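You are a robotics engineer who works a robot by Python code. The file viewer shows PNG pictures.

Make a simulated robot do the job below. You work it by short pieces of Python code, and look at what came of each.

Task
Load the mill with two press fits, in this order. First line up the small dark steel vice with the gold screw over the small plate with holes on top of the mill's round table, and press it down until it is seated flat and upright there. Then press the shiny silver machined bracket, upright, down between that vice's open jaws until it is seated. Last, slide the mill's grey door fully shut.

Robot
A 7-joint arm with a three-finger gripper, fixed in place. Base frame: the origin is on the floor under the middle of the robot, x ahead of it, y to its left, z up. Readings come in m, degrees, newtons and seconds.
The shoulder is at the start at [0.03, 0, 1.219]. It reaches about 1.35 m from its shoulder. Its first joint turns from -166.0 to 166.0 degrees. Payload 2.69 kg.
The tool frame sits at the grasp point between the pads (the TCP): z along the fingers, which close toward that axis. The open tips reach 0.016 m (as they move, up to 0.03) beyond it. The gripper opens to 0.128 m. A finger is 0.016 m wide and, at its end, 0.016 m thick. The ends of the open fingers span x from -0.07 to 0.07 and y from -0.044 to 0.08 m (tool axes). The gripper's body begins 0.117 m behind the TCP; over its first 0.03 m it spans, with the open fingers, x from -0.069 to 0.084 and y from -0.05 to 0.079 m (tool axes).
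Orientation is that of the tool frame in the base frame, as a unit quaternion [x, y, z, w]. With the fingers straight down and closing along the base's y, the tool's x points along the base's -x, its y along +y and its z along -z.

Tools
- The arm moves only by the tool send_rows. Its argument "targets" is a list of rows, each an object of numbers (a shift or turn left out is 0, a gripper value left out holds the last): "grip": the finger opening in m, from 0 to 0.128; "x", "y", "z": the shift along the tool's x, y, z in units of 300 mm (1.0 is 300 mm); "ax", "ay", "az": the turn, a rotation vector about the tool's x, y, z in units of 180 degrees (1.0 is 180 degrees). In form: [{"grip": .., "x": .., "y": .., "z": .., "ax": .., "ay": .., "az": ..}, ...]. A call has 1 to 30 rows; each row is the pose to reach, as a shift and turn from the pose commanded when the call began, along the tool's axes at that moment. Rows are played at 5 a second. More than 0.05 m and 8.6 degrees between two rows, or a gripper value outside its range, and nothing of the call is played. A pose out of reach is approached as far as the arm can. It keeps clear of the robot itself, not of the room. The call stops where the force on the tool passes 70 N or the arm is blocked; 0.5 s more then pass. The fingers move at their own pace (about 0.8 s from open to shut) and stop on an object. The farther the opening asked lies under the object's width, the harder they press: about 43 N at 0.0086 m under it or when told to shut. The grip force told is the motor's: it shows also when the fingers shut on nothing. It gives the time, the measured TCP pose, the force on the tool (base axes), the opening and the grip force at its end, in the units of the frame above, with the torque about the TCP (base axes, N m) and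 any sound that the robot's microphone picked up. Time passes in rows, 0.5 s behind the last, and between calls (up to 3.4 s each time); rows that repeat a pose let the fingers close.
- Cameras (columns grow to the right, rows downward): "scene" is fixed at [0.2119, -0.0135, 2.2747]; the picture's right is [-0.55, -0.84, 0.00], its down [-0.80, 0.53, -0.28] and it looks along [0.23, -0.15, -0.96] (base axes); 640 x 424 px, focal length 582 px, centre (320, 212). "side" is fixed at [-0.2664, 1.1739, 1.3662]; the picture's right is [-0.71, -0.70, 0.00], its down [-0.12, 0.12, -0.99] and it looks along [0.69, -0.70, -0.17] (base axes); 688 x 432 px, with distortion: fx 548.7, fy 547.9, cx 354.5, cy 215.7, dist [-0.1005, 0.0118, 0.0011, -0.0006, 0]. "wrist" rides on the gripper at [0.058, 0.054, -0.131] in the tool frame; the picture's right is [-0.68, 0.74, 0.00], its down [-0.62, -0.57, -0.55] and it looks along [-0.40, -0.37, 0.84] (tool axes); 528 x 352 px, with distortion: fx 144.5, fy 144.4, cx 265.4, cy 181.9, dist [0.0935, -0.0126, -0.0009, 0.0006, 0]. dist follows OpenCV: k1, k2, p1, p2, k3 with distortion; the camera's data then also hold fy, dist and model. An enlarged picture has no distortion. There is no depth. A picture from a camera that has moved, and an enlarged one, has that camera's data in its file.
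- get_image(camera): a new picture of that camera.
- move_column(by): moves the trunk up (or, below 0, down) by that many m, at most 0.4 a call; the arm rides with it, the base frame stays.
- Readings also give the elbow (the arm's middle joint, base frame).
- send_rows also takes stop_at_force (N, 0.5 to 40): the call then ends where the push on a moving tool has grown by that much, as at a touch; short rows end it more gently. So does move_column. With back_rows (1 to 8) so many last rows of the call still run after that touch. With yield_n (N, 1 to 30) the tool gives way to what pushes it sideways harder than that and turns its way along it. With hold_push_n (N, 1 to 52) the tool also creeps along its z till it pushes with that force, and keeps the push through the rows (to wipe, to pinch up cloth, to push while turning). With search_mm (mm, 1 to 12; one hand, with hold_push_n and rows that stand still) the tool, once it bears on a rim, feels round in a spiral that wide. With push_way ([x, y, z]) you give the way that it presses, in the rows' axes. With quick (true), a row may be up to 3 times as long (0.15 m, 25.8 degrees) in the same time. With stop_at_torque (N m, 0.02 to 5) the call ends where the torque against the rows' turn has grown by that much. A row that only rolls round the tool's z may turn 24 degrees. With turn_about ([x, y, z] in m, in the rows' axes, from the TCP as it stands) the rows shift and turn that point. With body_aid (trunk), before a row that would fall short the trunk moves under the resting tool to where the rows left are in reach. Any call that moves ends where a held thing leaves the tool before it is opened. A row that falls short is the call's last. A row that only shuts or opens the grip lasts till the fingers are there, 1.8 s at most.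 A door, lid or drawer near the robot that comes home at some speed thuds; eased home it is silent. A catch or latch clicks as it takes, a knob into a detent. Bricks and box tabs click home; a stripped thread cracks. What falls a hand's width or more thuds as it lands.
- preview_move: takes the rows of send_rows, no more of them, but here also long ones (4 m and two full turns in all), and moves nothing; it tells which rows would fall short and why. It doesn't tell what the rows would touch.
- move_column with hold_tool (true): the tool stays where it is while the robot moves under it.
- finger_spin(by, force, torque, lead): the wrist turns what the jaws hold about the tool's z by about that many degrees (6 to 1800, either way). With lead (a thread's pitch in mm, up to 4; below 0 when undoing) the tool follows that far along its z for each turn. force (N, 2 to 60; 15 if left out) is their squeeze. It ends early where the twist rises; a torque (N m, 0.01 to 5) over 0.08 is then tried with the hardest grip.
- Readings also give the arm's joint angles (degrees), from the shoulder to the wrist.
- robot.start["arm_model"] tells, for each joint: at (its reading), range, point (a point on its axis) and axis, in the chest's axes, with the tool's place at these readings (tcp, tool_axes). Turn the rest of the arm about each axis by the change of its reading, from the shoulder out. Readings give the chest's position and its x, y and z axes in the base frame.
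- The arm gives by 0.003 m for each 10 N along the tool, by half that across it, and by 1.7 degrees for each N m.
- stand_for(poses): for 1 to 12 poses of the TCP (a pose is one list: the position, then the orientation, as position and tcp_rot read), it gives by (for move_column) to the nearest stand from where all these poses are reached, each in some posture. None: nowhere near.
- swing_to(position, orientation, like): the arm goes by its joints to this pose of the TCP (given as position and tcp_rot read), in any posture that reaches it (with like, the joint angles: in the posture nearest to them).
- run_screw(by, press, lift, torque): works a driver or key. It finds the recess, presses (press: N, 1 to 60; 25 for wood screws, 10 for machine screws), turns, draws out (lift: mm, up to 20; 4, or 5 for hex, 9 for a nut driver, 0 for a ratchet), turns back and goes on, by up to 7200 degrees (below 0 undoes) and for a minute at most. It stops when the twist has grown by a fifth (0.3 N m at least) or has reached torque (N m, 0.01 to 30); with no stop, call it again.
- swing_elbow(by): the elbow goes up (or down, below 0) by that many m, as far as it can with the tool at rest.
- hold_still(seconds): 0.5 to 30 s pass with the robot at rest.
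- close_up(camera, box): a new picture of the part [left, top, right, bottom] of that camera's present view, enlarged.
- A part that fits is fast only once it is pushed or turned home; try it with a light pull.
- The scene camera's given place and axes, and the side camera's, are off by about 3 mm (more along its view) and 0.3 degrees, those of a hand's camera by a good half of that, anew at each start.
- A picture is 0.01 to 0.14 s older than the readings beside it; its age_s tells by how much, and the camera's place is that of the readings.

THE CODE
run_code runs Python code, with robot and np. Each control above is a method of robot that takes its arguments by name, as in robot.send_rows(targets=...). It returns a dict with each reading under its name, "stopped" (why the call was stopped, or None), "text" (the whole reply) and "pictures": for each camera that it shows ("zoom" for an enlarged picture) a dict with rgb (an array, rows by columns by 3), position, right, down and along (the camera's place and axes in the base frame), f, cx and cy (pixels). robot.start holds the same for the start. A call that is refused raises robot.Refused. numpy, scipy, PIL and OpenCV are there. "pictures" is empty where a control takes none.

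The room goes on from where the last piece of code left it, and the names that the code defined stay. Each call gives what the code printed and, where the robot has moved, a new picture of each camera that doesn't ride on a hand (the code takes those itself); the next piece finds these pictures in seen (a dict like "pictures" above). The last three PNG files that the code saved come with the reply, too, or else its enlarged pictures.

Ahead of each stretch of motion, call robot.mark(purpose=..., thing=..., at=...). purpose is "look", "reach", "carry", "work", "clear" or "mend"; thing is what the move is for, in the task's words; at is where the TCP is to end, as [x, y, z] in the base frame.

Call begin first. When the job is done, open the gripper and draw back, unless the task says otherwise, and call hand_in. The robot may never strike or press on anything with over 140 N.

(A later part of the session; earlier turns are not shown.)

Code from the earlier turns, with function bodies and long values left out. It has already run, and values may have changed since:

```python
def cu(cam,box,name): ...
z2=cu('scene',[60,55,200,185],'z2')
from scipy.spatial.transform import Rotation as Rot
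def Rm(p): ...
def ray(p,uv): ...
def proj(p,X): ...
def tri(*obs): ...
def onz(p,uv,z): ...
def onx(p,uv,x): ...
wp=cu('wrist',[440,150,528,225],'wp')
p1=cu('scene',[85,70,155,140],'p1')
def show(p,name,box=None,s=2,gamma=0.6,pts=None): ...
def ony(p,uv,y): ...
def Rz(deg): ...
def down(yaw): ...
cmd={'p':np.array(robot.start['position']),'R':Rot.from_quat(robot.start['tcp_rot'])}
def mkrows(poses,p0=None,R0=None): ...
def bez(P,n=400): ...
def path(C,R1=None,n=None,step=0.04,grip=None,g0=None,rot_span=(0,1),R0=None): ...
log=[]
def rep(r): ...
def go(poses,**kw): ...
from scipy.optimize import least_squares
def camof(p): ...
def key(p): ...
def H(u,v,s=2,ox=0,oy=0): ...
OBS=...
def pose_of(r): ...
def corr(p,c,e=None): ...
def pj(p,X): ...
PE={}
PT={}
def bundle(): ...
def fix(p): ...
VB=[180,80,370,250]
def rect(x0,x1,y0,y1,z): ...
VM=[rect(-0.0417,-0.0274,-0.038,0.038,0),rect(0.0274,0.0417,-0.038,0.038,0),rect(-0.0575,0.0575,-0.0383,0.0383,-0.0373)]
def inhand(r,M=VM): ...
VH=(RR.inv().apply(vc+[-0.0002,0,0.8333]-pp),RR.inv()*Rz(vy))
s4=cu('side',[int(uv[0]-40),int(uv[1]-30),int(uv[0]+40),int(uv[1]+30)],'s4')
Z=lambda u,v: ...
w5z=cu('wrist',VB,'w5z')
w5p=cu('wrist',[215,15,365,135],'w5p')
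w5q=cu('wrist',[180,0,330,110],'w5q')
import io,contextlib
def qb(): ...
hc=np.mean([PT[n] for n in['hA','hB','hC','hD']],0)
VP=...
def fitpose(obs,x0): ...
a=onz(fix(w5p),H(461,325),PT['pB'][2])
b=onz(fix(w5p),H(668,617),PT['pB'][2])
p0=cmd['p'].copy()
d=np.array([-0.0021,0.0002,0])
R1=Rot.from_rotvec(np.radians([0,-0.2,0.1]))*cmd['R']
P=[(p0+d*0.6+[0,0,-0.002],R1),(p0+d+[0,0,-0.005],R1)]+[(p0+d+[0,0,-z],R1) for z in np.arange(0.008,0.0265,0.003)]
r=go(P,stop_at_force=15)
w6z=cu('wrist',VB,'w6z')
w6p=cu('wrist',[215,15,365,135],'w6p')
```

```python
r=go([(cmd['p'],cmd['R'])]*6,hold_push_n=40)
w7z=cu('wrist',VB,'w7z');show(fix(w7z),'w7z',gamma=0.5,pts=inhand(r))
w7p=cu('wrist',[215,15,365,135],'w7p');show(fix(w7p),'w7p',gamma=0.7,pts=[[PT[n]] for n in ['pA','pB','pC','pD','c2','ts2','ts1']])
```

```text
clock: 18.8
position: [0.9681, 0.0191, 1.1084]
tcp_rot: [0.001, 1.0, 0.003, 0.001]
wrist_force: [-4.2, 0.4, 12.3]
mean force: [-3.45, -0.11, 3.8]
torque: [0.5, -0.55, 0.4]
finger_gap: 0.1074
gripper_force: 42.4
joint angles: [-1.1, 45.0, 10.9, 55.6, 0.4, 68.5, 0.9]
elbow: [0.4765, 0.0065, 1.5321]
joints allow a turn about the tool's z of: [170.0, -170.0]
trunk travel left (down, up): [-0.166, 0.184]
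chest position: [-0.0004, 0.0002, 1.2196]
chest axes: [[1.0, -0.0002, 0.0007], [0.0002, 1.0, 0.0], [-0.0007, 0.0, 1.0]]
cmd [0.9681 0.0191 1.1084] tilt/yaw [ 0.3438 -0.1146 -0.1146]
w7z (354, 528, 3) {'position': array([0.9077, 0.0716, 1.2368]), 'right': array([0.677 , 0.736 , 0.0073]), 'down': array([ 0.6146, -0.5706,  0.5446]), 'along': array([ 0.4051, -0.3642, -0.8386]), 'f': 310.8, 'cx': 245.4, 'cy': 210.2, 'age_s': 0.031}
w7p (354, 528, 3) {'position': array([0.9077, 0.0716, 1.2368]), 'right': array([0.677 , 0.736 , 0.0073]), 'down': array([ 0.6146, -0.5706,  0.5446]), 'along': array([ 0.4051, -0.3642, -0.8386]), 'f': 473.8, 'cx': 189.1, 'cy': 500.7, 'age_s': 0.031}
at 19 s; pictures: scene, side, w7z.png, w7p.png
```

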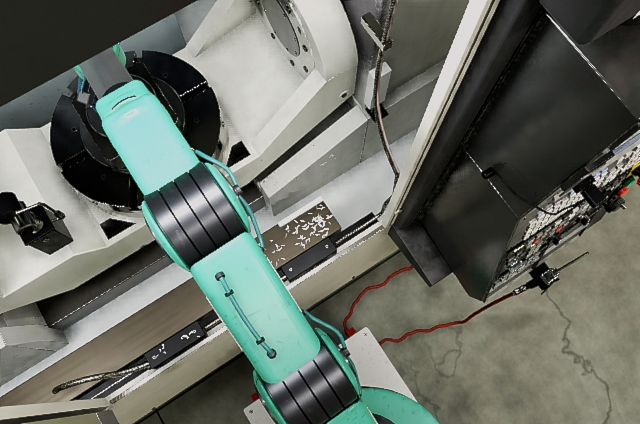

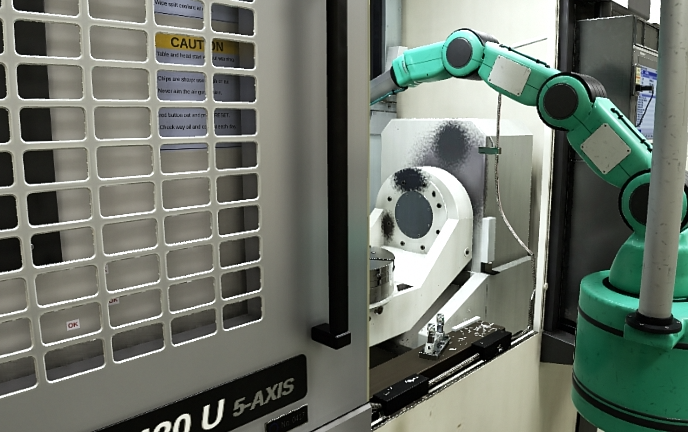

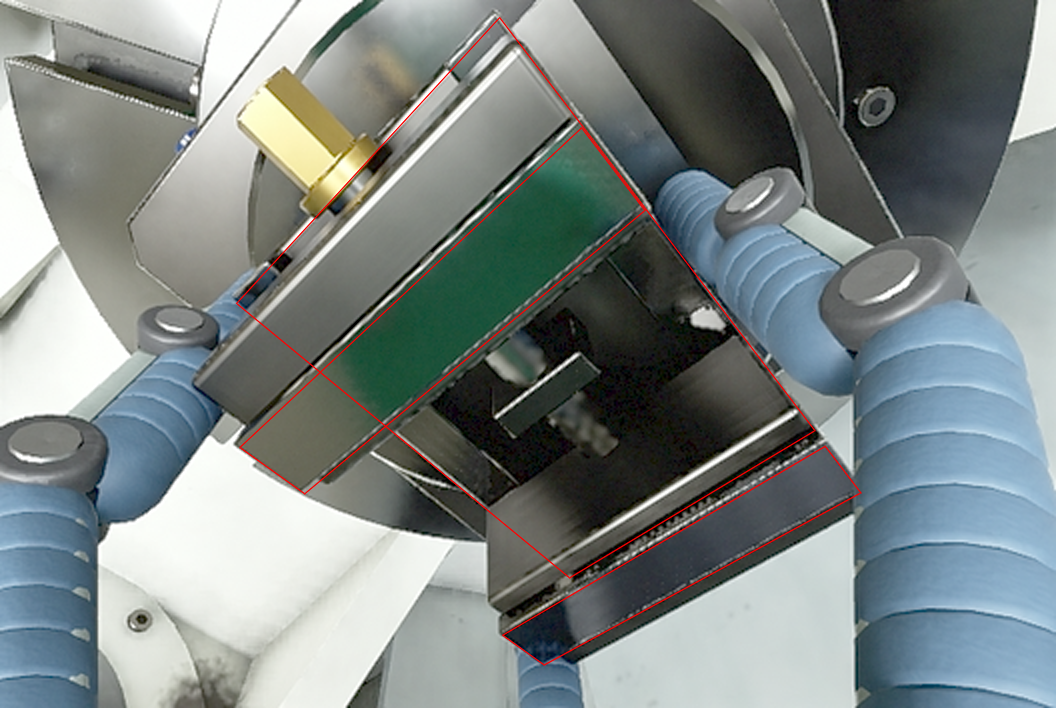

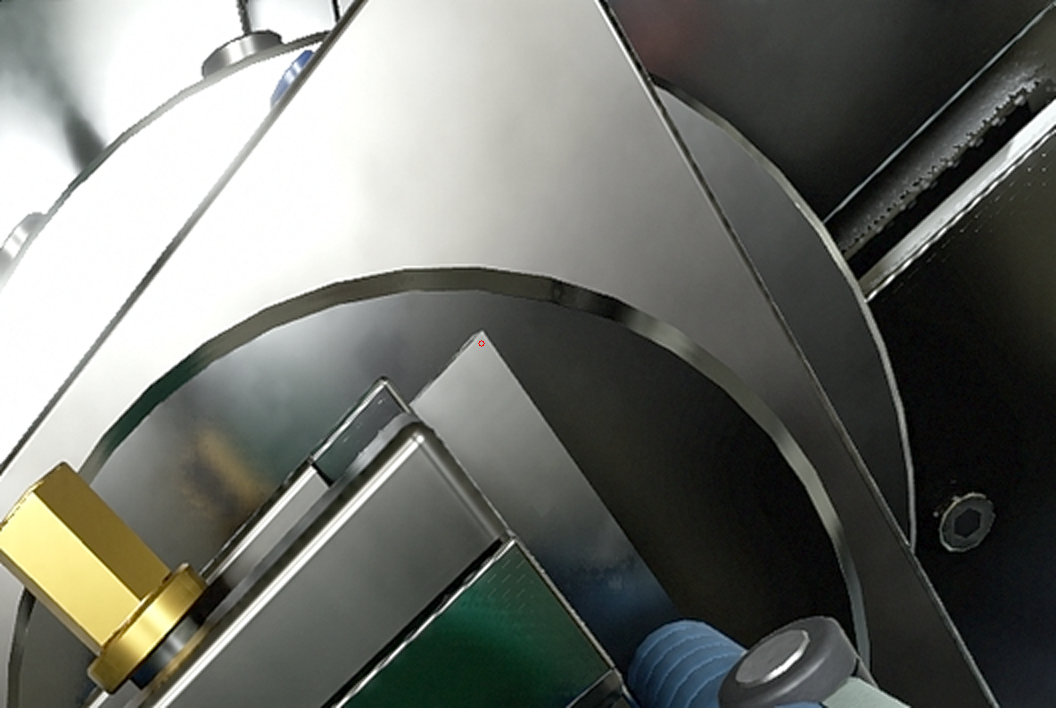

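```python
cmd['R']=R1
p0=cmd['p'].copy()
r=go([(p0+[0,0,-z],R1) for z in (0.003,0.006,0.009,0.011,0.011,0.011)])
w8z=cu('wrist',VB,'w8z');show(fix(w8z),'w8z',gamma=0.5,pts=inhand(r))
w8p=cu('wrist',[215,15,365,135],'w8p');show(fix(w8p),'w8p',gamma=0.7,pts=[[PT[n]] for n in ['pA','pB','pC','pD','c2','ts2','ts1']])
```

```text
clock: 20.1
position: [0.9681, 0.0191, 1.1079]
tcp_rot: [0.0, 1.0, 0.006, 0.003]
wrist_force: [-9.3, -2.3, 30.8]
mean force: [-9.05, -0.52, 29.55]
torque: [-0.04, 0.65, -0.19]
finger_gap: 0.1081
gripper_force: 43.2
joint angles: [-1.0, 44.9, 11.0, 55.7, 0.7, 68.1, 0.7]
elbow: [0.4765, 0.0065, 1.5321]
joints allow a turn about the tool's z of: [170.0, -170.0]
trunk travel left (down, up): [-0.166, 0.184]
chest position: [-0.0022, 0.0008, 1.2189]
chest axes: [[1.0, -0.0002, 0.0016], [0.0002, 1.0, 0.0], [-0.0016, 0.0, 1.0]]
cmd [0.9681 0.0191 1.0974] tilt/yaw [ 0.6875 -0.3438  0.    ]
w8z (354, 528, 3) {'position': array([0.9078, 0.0707, 1.2366]), 'right': array([0.6762, 0.7366, 0.0132]), 'down': array([ 0.6133, -0.5728,  0.5438]), 'along': array([ 0.4081, -0.3597, -0.8391]), 'f': 310.8, 'cx': 245.4, 'cy': 210.2, 'age_s': 0.024}
w8p (354, 528, 3) {'position': array([0.9078, 0.0707, 1.2366]), 'right': array([0.6762, 0.7366, 0.0132]), 'down': array([ 0.6133, -0.5728,  0.5438]), 'along': array([ 0.4081, -0.3597, -0.8391]), 'f': 473.8, 'cx': 189.1, 'cy': 500.7, 'age_s': 0.024}
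at 20 s; pictures: scene, side, w8z.png, w8p.png
```

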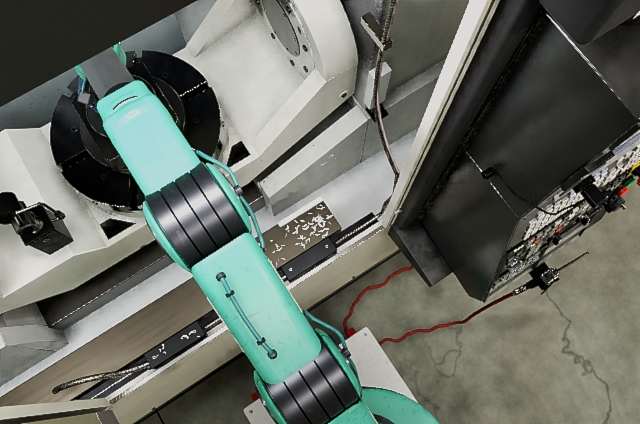

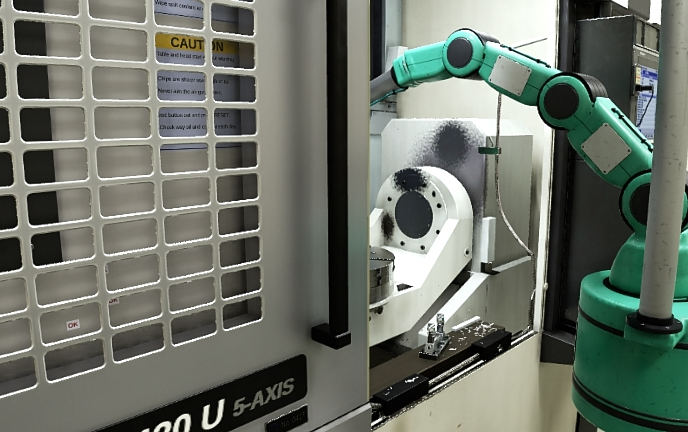

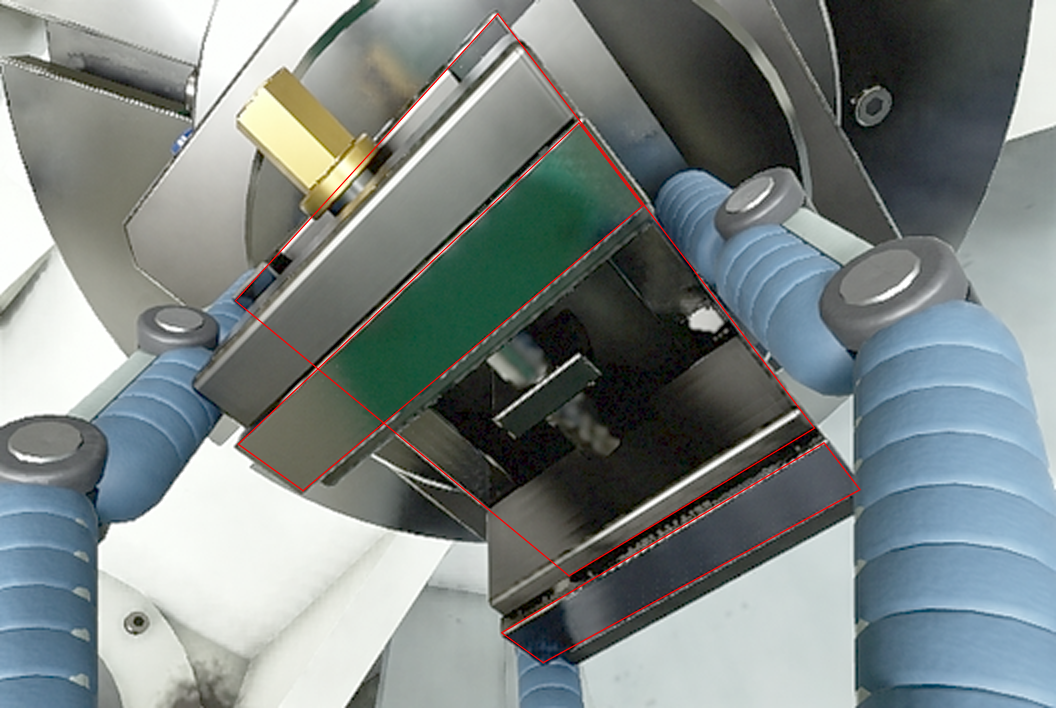

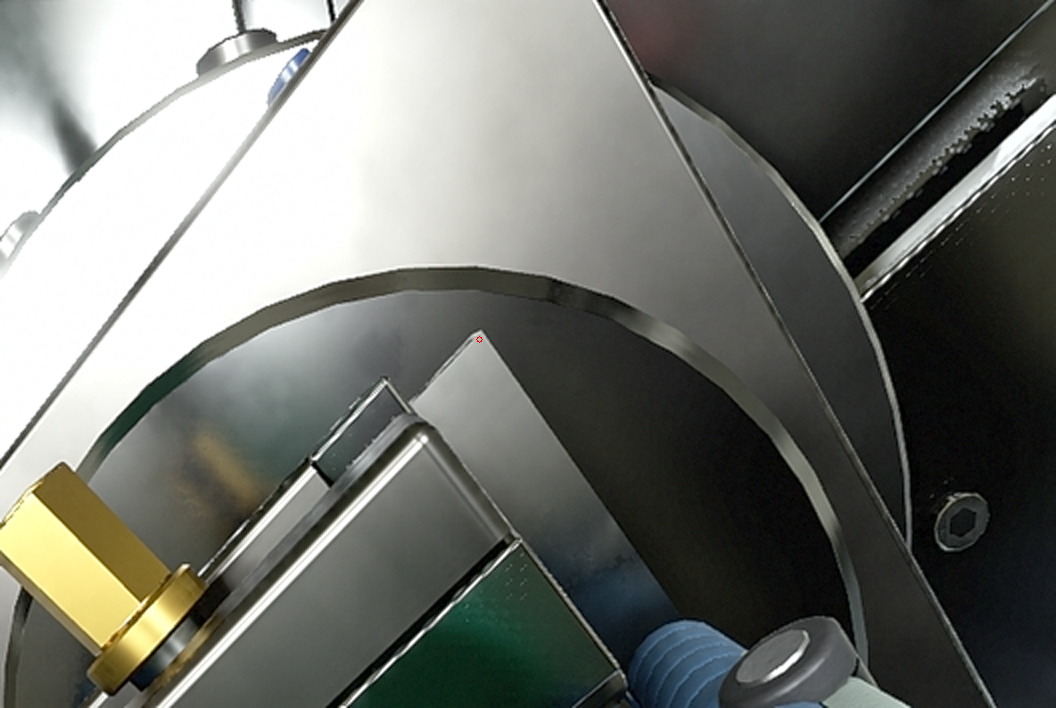

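```python
p0=cmd['p'].copy()
r=go([(p0+[-z*0.3,0,-z],R1) for z in (0.004,0.008,0.010,0.010)])
w9z=cu('wrist',VB,'w9z');show(fix(w9z),'w9z',gamma=0.5)
w9p=cu('wrist',[215,15,365,135],'w9p');show(fix(w9p),'w9p',gamma=0.7)
```

```text
clock: 21.0
position: [0.9676, 0.0209, 1.1006]
tcp_rot: [0.003, 1.0, 0.006, 0.004]
wrist_force: [0.3, -3.0, 35.8]
torque: [0.0, 0.4, -0.14]
finger_gap: 0.1081
gripper_force: 42.3
joint angles: [-1.0, 44.9, 11.3, 56.0, 0.8, 67.4, 0.9]
elbow: [0.4767, 0.0054, 1.5302]
joints allow a turn about the tool's z of: [170.0, -170.0]
trunk travel left (down, up): [-0.166, 0.184]
chest position: [-0.002, 0.0007, 1.2189]
chest axes: [[1.0, -0.0002, 0.0014], [0.0002, 1.0, 0.0001], [-0.0014, -0.0001, 1.0]]
cmd [0.9651 0.0191 1.0874] tilt/yaw [ 0.6875 -0.4584 -0.3438]
w9z (354, 528, 3) {'position': array([0.9073, 0.0714, 1.2308]), 'right': array([0.6802, 0.733 , 0.0152]), 'down': array([ 0.6083, -0.5759,  0.5463]), 'along': array([ 0.4092, -0.3623, -0.8375]), 'f': 310.8, 'cx': 245.4, 'cy': 210.2, 'age_s': 0.026}
w9p (354, 528, 3) {'position': array([0.9073, 0.0714, 1.2308]), 'right': array([0.6802, 0.733 , 0.0152]), 'down': array([ 0.6083, -0.5759,  0.5463]), 'along': array([ 0.4092, -0.3623, -0.8375]), 'f': 473.8, 'cx': 189.1, 'cy': 500.7, 'age_s': 0.026}
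at 21 s; pictures: scene, side, w9z.png, w9p.png
```

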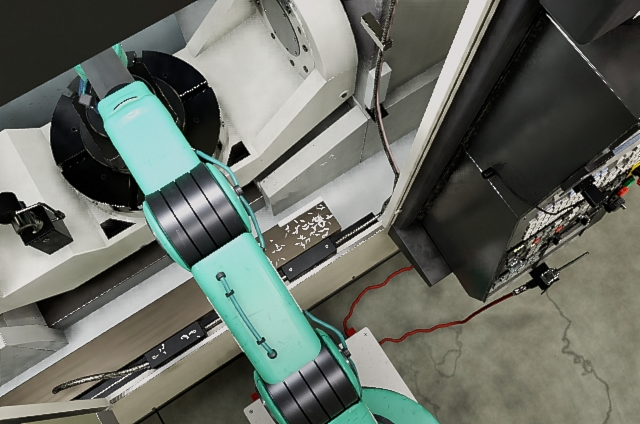

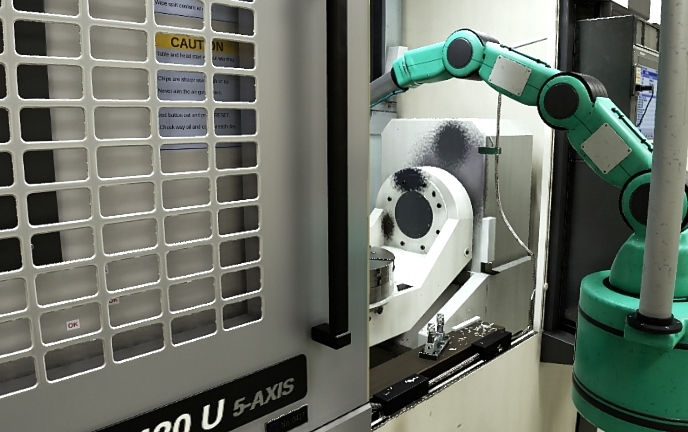

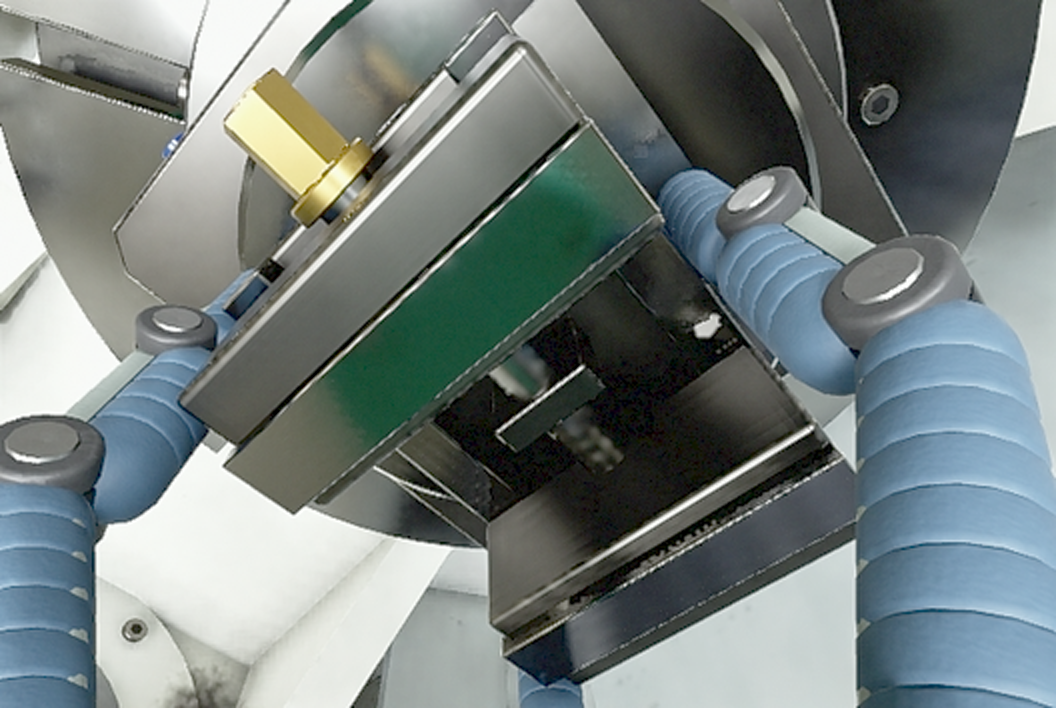

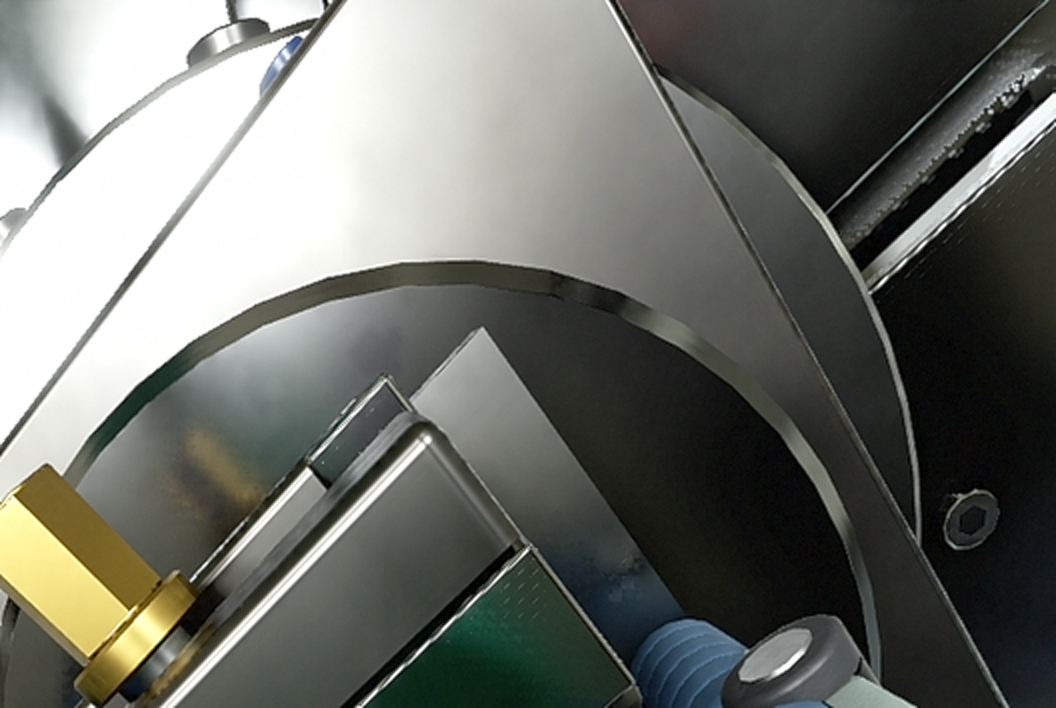

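```python
p0=cmd['p'].copy()
robot.mark(purpose='work',thing='small dark steel vice',at=[0.9676,0.0195,1.101])
r=go([(p0+[z*0.1,0,z],R1) for z in (0.004,0.010,0.016,0.020,0.022)])
```

```text
clock: 22.3
position: [0.9667, 0.0203, 1.1]
tcp_rot: [0.0, 1.0, 0.002, 0.001]
wrist_force: [2.9, -0.3, -2.5]
torque: [-0.73, 0.31, -0.02]
finger_gap: 0.1075
gripper_force: 42.7
joint angles: [-1.1, 44.6, 11.4, 56.2, 0.3, 67.6, 0.9]
elbow: [0.4786, 0.0103, 1.5318]
joints allow a turn about the tool's z of: [170.0, -170.0]
trunk travel left (down, up): [-0.166, 0.184]
chest position: [-0.0, -0.0003, 1.2187]
chest axes: [[1.0, -0.0002, -0.0001], [0.0002, 1.0, 0.0], [0.0001, 0.0, 1.0]]
cmd [0.9673 0.0191 1.1094] tilt/yaw [ 0.2292 -0.1146  0.    ]
at 22 s; pictures: scene, side
```

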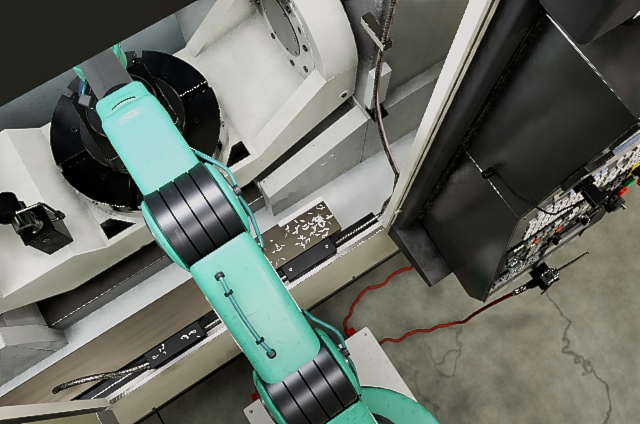

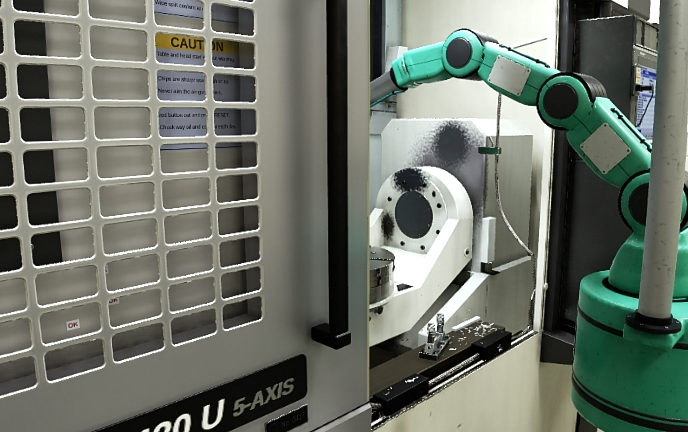

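```python
p0=cmd['p'].copy()
r=go([(p0+[z*0.1,0,z],R1) for z in (0.005,0.011,0.015,0.017,0.017,0.017)])
w10z=cu('wrist',VB,'w10z');show(fix(w10z),'w10z',gamma=0.5)
w10p=cu('wrist',[215,15,365,135],'w10p');show(fix(w10p),'w10p',gamma=0.7)
```

```text
clock: 23.5
position: [0.9674, 0.0195, 1.1039]
tcp_rot: [0.0, 1.0, 0.0, -0.003]
wrist_force: [0.4, -0.7, -25.4]
mean force: [-0.13, -0.34, -25.15]
torque: [-0.36, -0.06, 0.0]
finger_gap: 0.1075
gripper_force: 43.0
joint angles: [-1.2, 44.8, 11.1, 55.8, 0.0, 68.5, 1.2]
elbow: [0.4772, 0.0095, 1.5316]
joints allow a turn about the tool's z of: [170.0, -170.0]
trunk travel left (down, up): [-0.166, 0.184]
chest position: [0.001, -0.0008, 1.22]
chest axes: [[1.0, -0.0002, -0.0014], [0.0002, 1.0, 0.0], [0.0014, 0.0, 1.0]]
cmd [0.969  0.0191 1.1264] tilt/yaw [0.     0.3438 0.    ]
w10z (354, 528, 3) {'position': array([0.9092, 0.0739, 1.2327]), 'right': array([ 0.6761,  0.7368, -0.002 ]), 'down': array([ 0.6177, -0.5652,  0.5468]), 'along': array([ 0.4017, -0.3709, -0.8372]), 'f': 310.8, 'cx': 245.4, 'cy': 210.2, 'age_s': 0.032}
w10p (354, 528, 3) {'position': array([0.9092, 0.0739, 1.2327]), 'right': array([ 0.6761,  0.7368, -0.002 ]), 'down': array([ 0.6177, -0.5652,  0.5468]), 'along': array([ 0.4017, -0.3709, -0.8372]), 'f': 473.8, 'cx': 189.1, 'cy': 500.7, 'age_s': 0.032}
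at 24 s; pictures: scene, side, w10z.png, w10p.png
```

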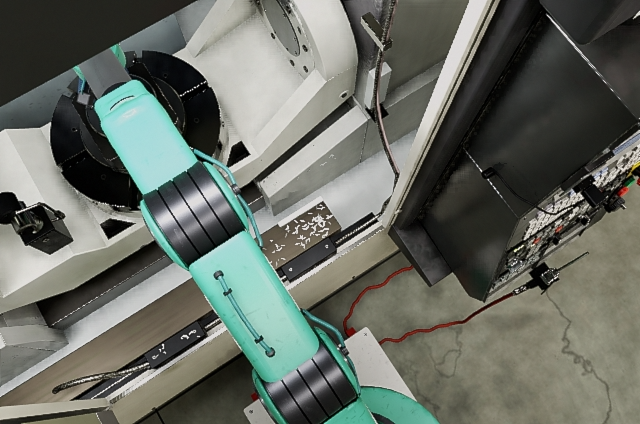

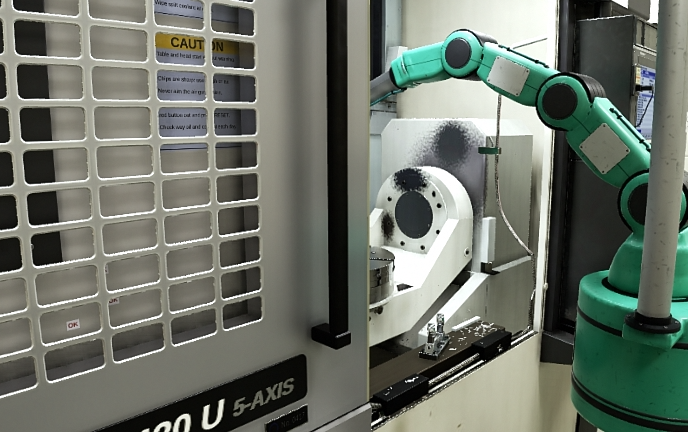

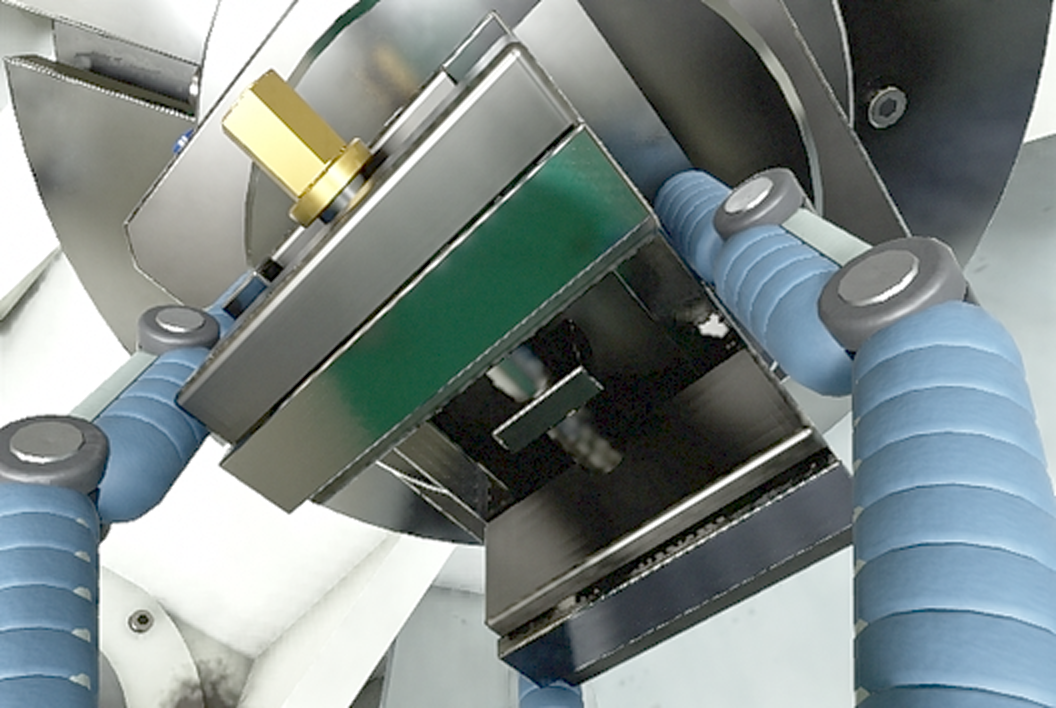

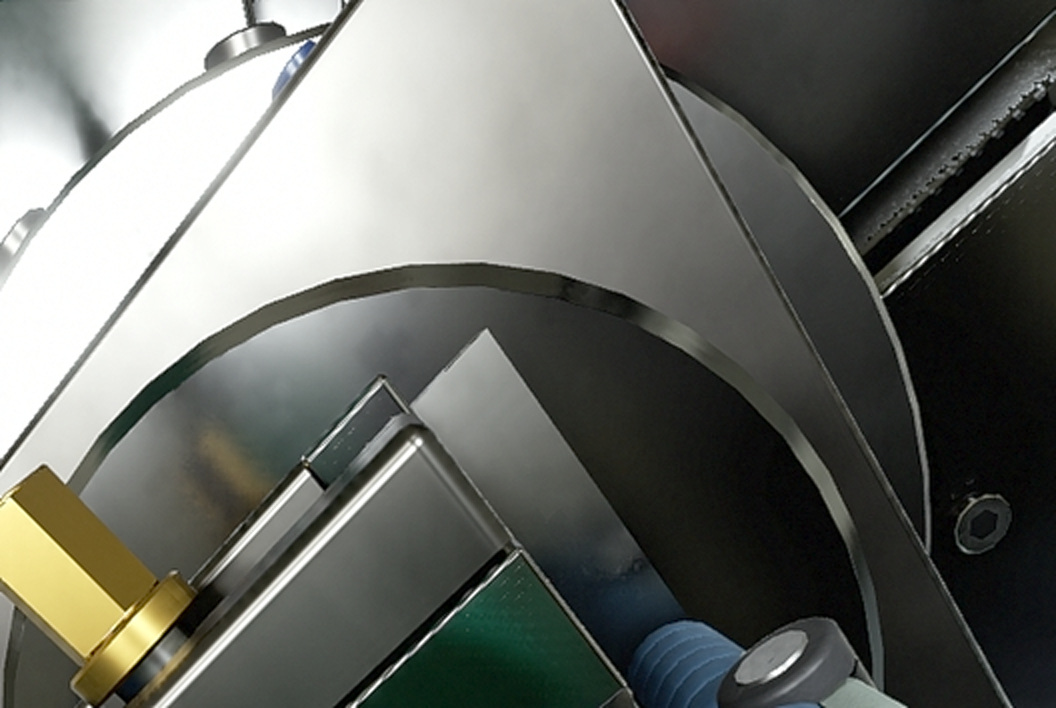

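```python
OBS['pB']+=[(w9p,H(483,327)),(w10p,H(487,328)),(w6p,H(486,331))]
OBS['ts3']+=[(w9p,H(972,519)),(w10p,H(984,524)),(w6p,H(974,522))]
OBS['c3']+=[(w9z,H(112,230)),(w10z,H(124,224)),(w6z,H(133,221))];OBS['c4']+=[(w9z,H(124,277)),(w10z,H(135,270)),(w6z,H(144,264))]
qb()
print([(n,PT[n]) for n in ['pA','pB','pC','pD','hBc']])
xv=fitpose([(w9z,VP['nsoL'],H(589,123)),(w9z,VP['nsoR'],H(223,464)),(w9z,VP['nsiR'],H(294,514)),(w9z,VP['fsiR'],H(504,655)),(w9z,VP['fsoR'],H(546,685)),(w9z,VP['fsiL'],H(841,459)),(w9z,VP['nsiL'],H(660,214)),(w9p,VP['nsoL'],H(529,546)),(w9p,VP['rail'],H(386,373))],[0.968,0.034,1.15,0,0,0])
xv10=fitpose([(w10z,VP['nsoL'],H(582,123)),(w10z,VP['nsoR'],H(219,463)),(w10z,VP['nsiR'],H(290,513)),(w10z,VP['fsiR'],H(499,655)),(w10z,VP['fsoR'],H(541,686)),(w10z,VP['fsiL'],H(836,461)),(w10z,VP['nsiL'],H(653,214)),(w10p,VP['nsoL'],H(519,546)),(w10p,VP['rail'],H(382,373))],[0.968,0.034,1.15,0,0,0])
# vice heights from the side view while carried
p,R=pose_of(log[3]);c=p+R.apply(VH[0]);print(c)
for n,uv in [('base bot L',(538,472)),('base bot R',(722,442)),('rail top L',(540,349)),('base top L',(539,388))]:
    print(n,onx(fix(s4),H(*uv,1.5),c[0]-0.0575))
print('jaw top',onx(fix(s4),H(527,227,1.5),c[0]-0.053),'strip top R',onx(fix(s4),H(685,184,1.5),c[0]-0.0417))
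print('stud',onx(fix(s4),H(611,481,1.5),c[0]-0.026),onx(fix(s4),H(583,468,1.5),c[0]-0.026),onx(fix(s4),H(639,468,1.5),c[0]-0.026))
print('plate bottom',onx(fix(p1),(515,252),PT['pA'][0]),onx(fix(wp),(210,168),PT['pA'][0]))
for uv in [(378,207),(421,184),(442,222),(400,245),(254,278),(297,255),(318,291),(275,315)]: print(onz(fix(p1),uv,1.0775))
show(p1,'p1',gamma=0.4,s=3,box=[170,60,530,400])
show(s4,'s4',gamma=0.4,s=5,box=[340,200,520,340])
```

```text
rms 0.4772171267543824 max 2.186454480933861
scene [-0.9533 -0.6164  0.5792] [ 0.0912  0.0624 -0.0776]
side [ 2.4474  0.8104 -2.2536] [ 0.014  -0.0281  0.2017]
wrist [-0.2857  0.4475 -0.1327] [-0.1511 -0.0132 -0.1063]
(np.float64(0.2885), np.float64(-0.2819), np.float64(1.4679)) [-0.068   0.0371  0.0219] [ 0.0099  0.0009 -0.002 ]
(np.float64(0.4998), np.float64(-0.0883), np.float64(1.0189)) [-0.0796  0.3654  0.1177] [-0.0397 -0.0079  0.0076]
(np.float64(0.5015), np.float64(-0.0907), np.float64(0.9237)) [-0.3939  0.1996 -0.4844] [0.0031 0.0176 0.0003]
(np.float64(0.8023), np.float64(0.0137), np.float64(1.2858)) [-0.3656 -0.3908  0.371 ] [-0.0261  0.0519 -0.0375]
(np.float64(0.9073), np.float64(0.0714), np.float64(1.2308)) [ 0.3549 -0.5057 -0.1598] [ 0.0033 -0.034   0.0281]
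(np.float64(0.9083), np.float64(0.0714), np.float64(1.2384)) [0.5895 0.5005 0.0687] [ 0.0306 -0.0251  0.0312]
(np.float64(0.9092), np.float64(0.0739), np.float64(1.2327)) [-0.2195 -1.446   0.1954] [-0.0448  0.0233  0.0148]
(np.float64(0.9113), np.float64(0.0713), np.float64(1.2618)) [ 0.236   0.8776 -0.1078] [ 0.0333 -0.0364 -0.0282]
[('pA', array([ 0.9144, -0.0177,  1.0772])), ('pB', array([0.9142, 0.0861, 1.0776])), ('pC', array([1.0169, 0.0851, 1.0788])), ('pD', array([ 1.0176, -0.0173,  1.0775])), ('hBc', array([0.9313, 0.0691, 1.0781]))]
fit [0.9664 0.0343 1.1486] [-0.1636  0.0485 -0.3174] rms 0.66
fit [0.9663 0.0344 1.1507] [-0.6718  0.396  -0.1036] rms 0.61
[ 0.8596 -0.0248  1.1971]
base bot L [0.8021 0.0143 1.1276]
base bot R [ 0.8021 -0.0612  1.1278]
rail top L [0.8021 0.0136 1.161 ]
base top L [0.8021 0.014  1.1504]
jaw top [0.8066 0.0139 1.1936] strip top R [ 0.8179 -0.063   1.1987]
stud [ 0.8336 -0.05    1.1147] [ 0.8336 -0.0383  1.1197] [ 0.8336 -0.0618  1.1171]
plate bottom [ 0.9144 -0.0174  1.0626] [ 0.9144 -0.0161  1.0638]
[0.95   0.0166 1.0775]
[ 0.9496 -0.0014  1.0775]
[ 0.9315 -0.0005  1.0775]
[0.9317 0.017  1.0775]
[0.9494 0.0687 1.0775]
[0.949  0.051  1.0775]
[0.9318 0.0513 1.0775]
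[0.9319 0.0691 1.0775]
at 24 s; pictures: p1.png, s4.png
```

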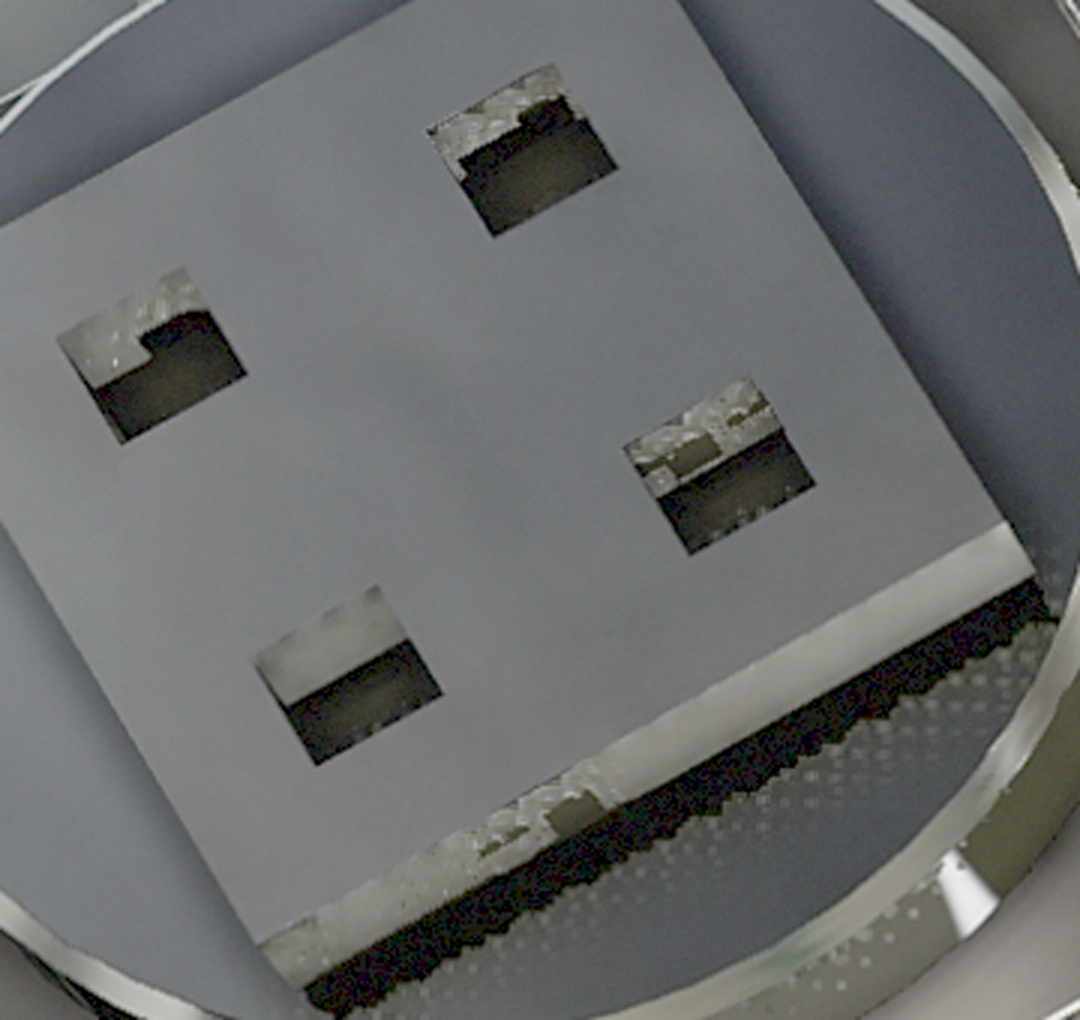

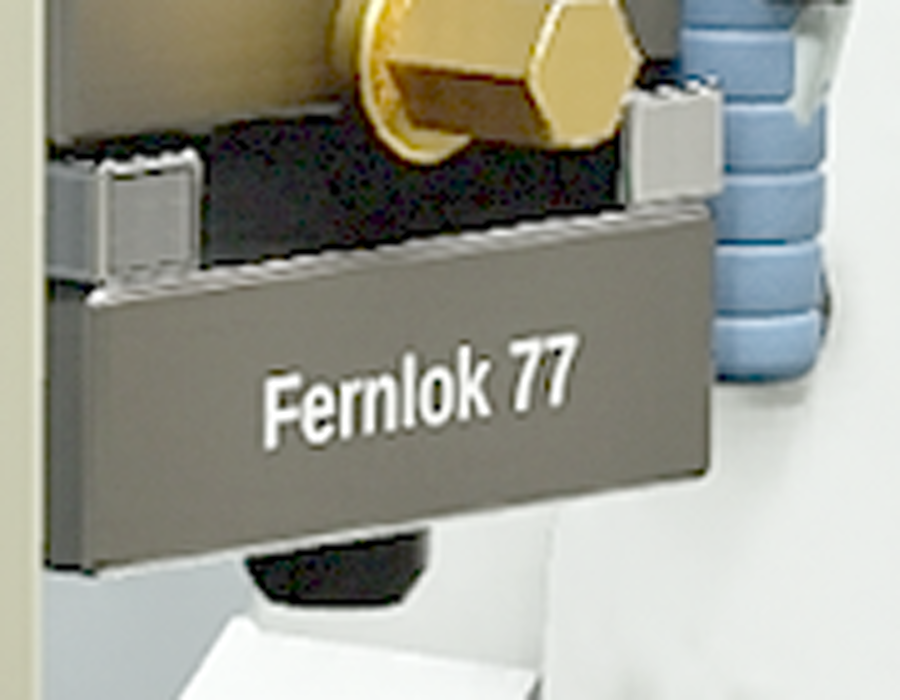

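```python
cmd['p']=np.array(log[-1]['position']);p0=cmd['p'].copy()
robot.mark(purpose='mend',thing='small dark steel vice',at=[0.9674,0.0195,1.101])
r=go(path(bez([p0,p0+[0,0,0.028]]),n=4))
P=[(p0+[-0.0002,0,z],cmd['R']) for z in np.arange(0.024,-0.0201,-0.004)]
r=go(P,stop_at_force=22)
w11z=cu('wrist',VB,'w11z');show(fix(w11z),'w11z',gamma=0.5,pts=[Rot.from_rotvec(xv[3:]).apply(m)+xv[:3] for m in VM])
```

```text
clock: 24.8
position: [0.9676, 0.0191, 1.1325]
tcp_rot: [0.0, 1.0, 0.0, -0.002]
wrist_force: [0.2, -0.2, -25.4]
torque: [-0.4, -0.08, -0.01]
finger_gap: 0.1075
gripper_force: 42.8
joint angles: [-1.2, 44.3, 10.1, 54.9, 0.0, 70.8, 1.2]
elbow: [0.4681, 0.0086, 1.5409]
joints allow a turn about the tool's z of: [170.0, -170.0]
trunk travel left (down, up): [-0.166, 0.184]
chest position: [0.001, -0.0007, 1.22]
chest axes: [[1.0, -0.0002, -0.0014], [0.0002, 1.0, -0.0001], [0.0014, 0.0001, 1.0]]
cmd [0.9674 0.0195 1.1319] tilt/yaw [0.     0.2292 0.    ]
clock: 27.5
position: [0.9679, 0.0188, 1.1013]
tcp_rot: [-0.001, 1.0, 0.001, 0.0]
wrist_force: [-0.5, -0.4, -24.1]
torque: [-0.36, -0.06, 0.0]
finger_gap: 0.1075
gripper_force: 42.8
joint angles: [-1.2, 44.7, 11.4, 55.9, 0.2, 67.9, 1.0]
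elbow: [0.4763, 0.0104, 1.5304]
joints allow a turn about the tool's z of: [170.0, -170.0]
trunk travel left (down, up): [-0.166, 0.184]
chest position: [0.0009, -0.0008, 1.22]
chest axes: [[1.0, -0.0002, -0.0012], [0.0002, 1.0, -0.0001], [0.0012, 0.0001, 1.0]]
stopped in row 11: the force on the tool changed by as much as was asked; the commanded pose now lies on the row's line, as far along as the tool got
cmd [0.9679 0.0188 1.1013] tilt/yaw [0.1146 0.     0.1146]
w11z (354, 528, 3) {'position': array([0.9096, 0.0725, 1.2302]), 'right': array([0.6741, 0.7387, 0.0021]), 'down': array([ 0.6171, -0.5647,  0.548 ]), 'along': array([ 0.406 , -0.3681, -0.8365]), 'f': 310.8, 'cx': 245.4, 'cy': 210.2, 'age_s': 0.021}
at 27 s; pictures: scene, side, w11z.png
```

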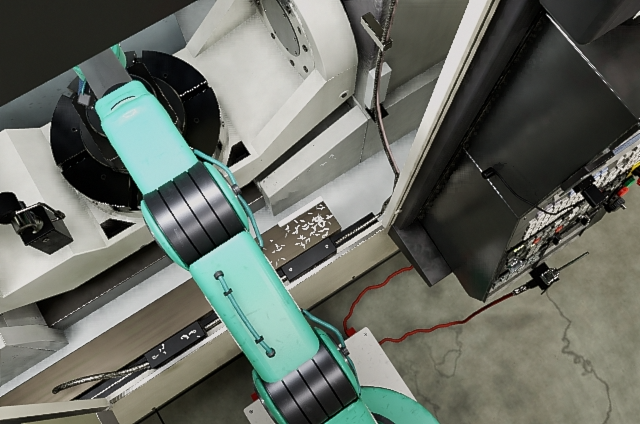

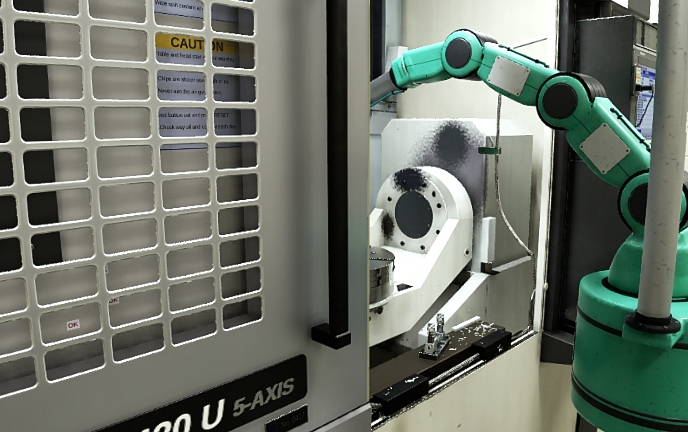

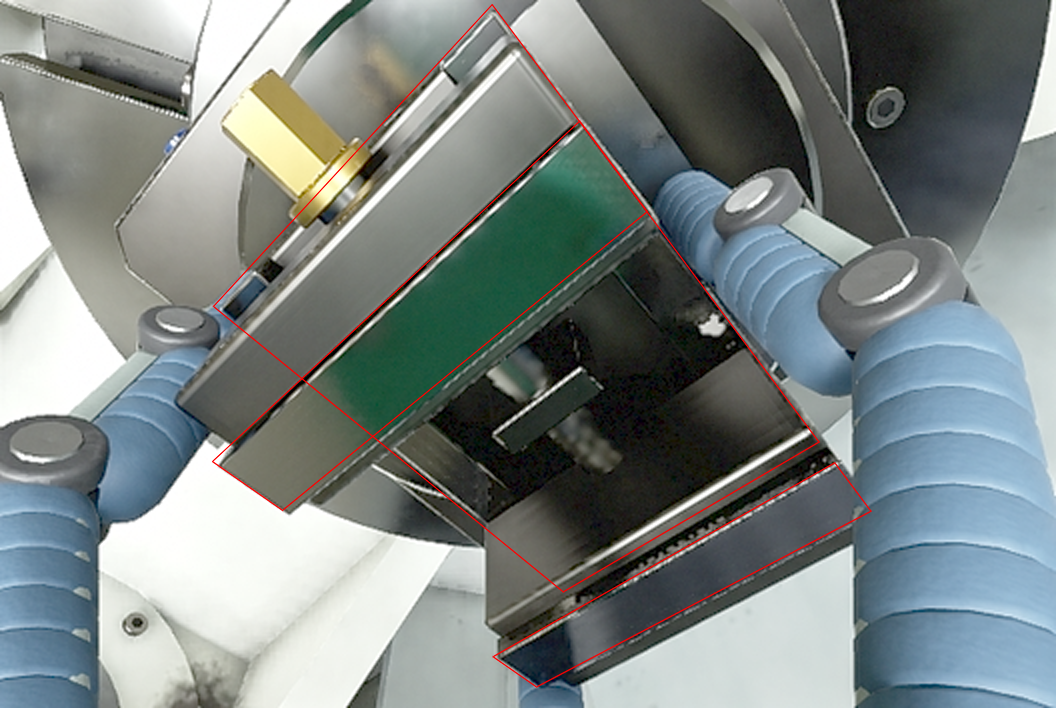

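```python
p0=cmd['p'].copy();RV=cmd['R'];pgrip=p0.copy()
e=np.array([0.9672,0.046,1.1486+0.0295+0.004])
robot.mark(purpose='work',thing='small dark steel vice',at=[0.9672,0.046,1.178])
P=[(p0,RV,0.124)]
for dz in (0.010,0.035,0.065): P.append((p0+[0,0,dz],RV,0.124))
P+=[(p0+[0,0.002,0.086],RV,0.115),(np.array([e[0],0.030,1.193]),RV,0.085),(np.array([e[0],0.040,1.193]),RV,0.064),(np.array([e[0],0.045,1.189]),RV,0.064),(e,RV,0.064)]
r=go(P)
w12=robot.get_image(camera='wrist')['pictures']['wrist'];show(w12,'w12',gamma=0.6)
w12z=cu('wrist',[190,60,370,220],'w12z');show(fix(w12z),'w12z',gamma=0.5,pts=[Rot.from_rotvec(xv[3:]).apply(m)+xv[:3] for m in VM])
```

```text
clock: 30.8
position: [0.968, 0.048, 1.1805]
tcp_rot: [-0.001, 1.0, -0.001, 0.002]
wrist_force: [-0.4, 1.1, -0.6]
torque: [-0.01, 0.01, -0.02]
finger_gap: 0.0636
gripper_force: 0.1
joint angles: [-2.9, 43.5, 8.7, 53.2, -0.1, 74.4, 2.8]
elbow: [0.4608, 0.0212, 1.5505]
joints allow a turn about the tool's z of: [170.0, -170.0]
trunk travel left (down, up): [-0.166, 0.184]
chest position: [0.0003, -0.0007, 1.2187]
chest axes: [[1.0, -0.0002, 0.0], [0.0002, 1.0, 0.0], [0.0, 0.0, 1.0]]
cmd [0.9672 0.046  1.1821] tilt/yaw [-0.1146 -0.2292  0.1146]
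w12z (354, 528, 3) {'position': array([0.9077, 0.101 , 1.3097]), 'right': array([ 0.6754,  0.7374, -0.0001]), 'down': array([ 0.6141, -0.5624,  0.5537]), 'along': array([ 0.4082, -0.374 , -0.8328]), 'f': 334.0, 'cx': 233.3, 'cy': 266.5, 'age_s': 0.046}
at 31 s; pictures: scene, side, w12.png, w12z.png
```

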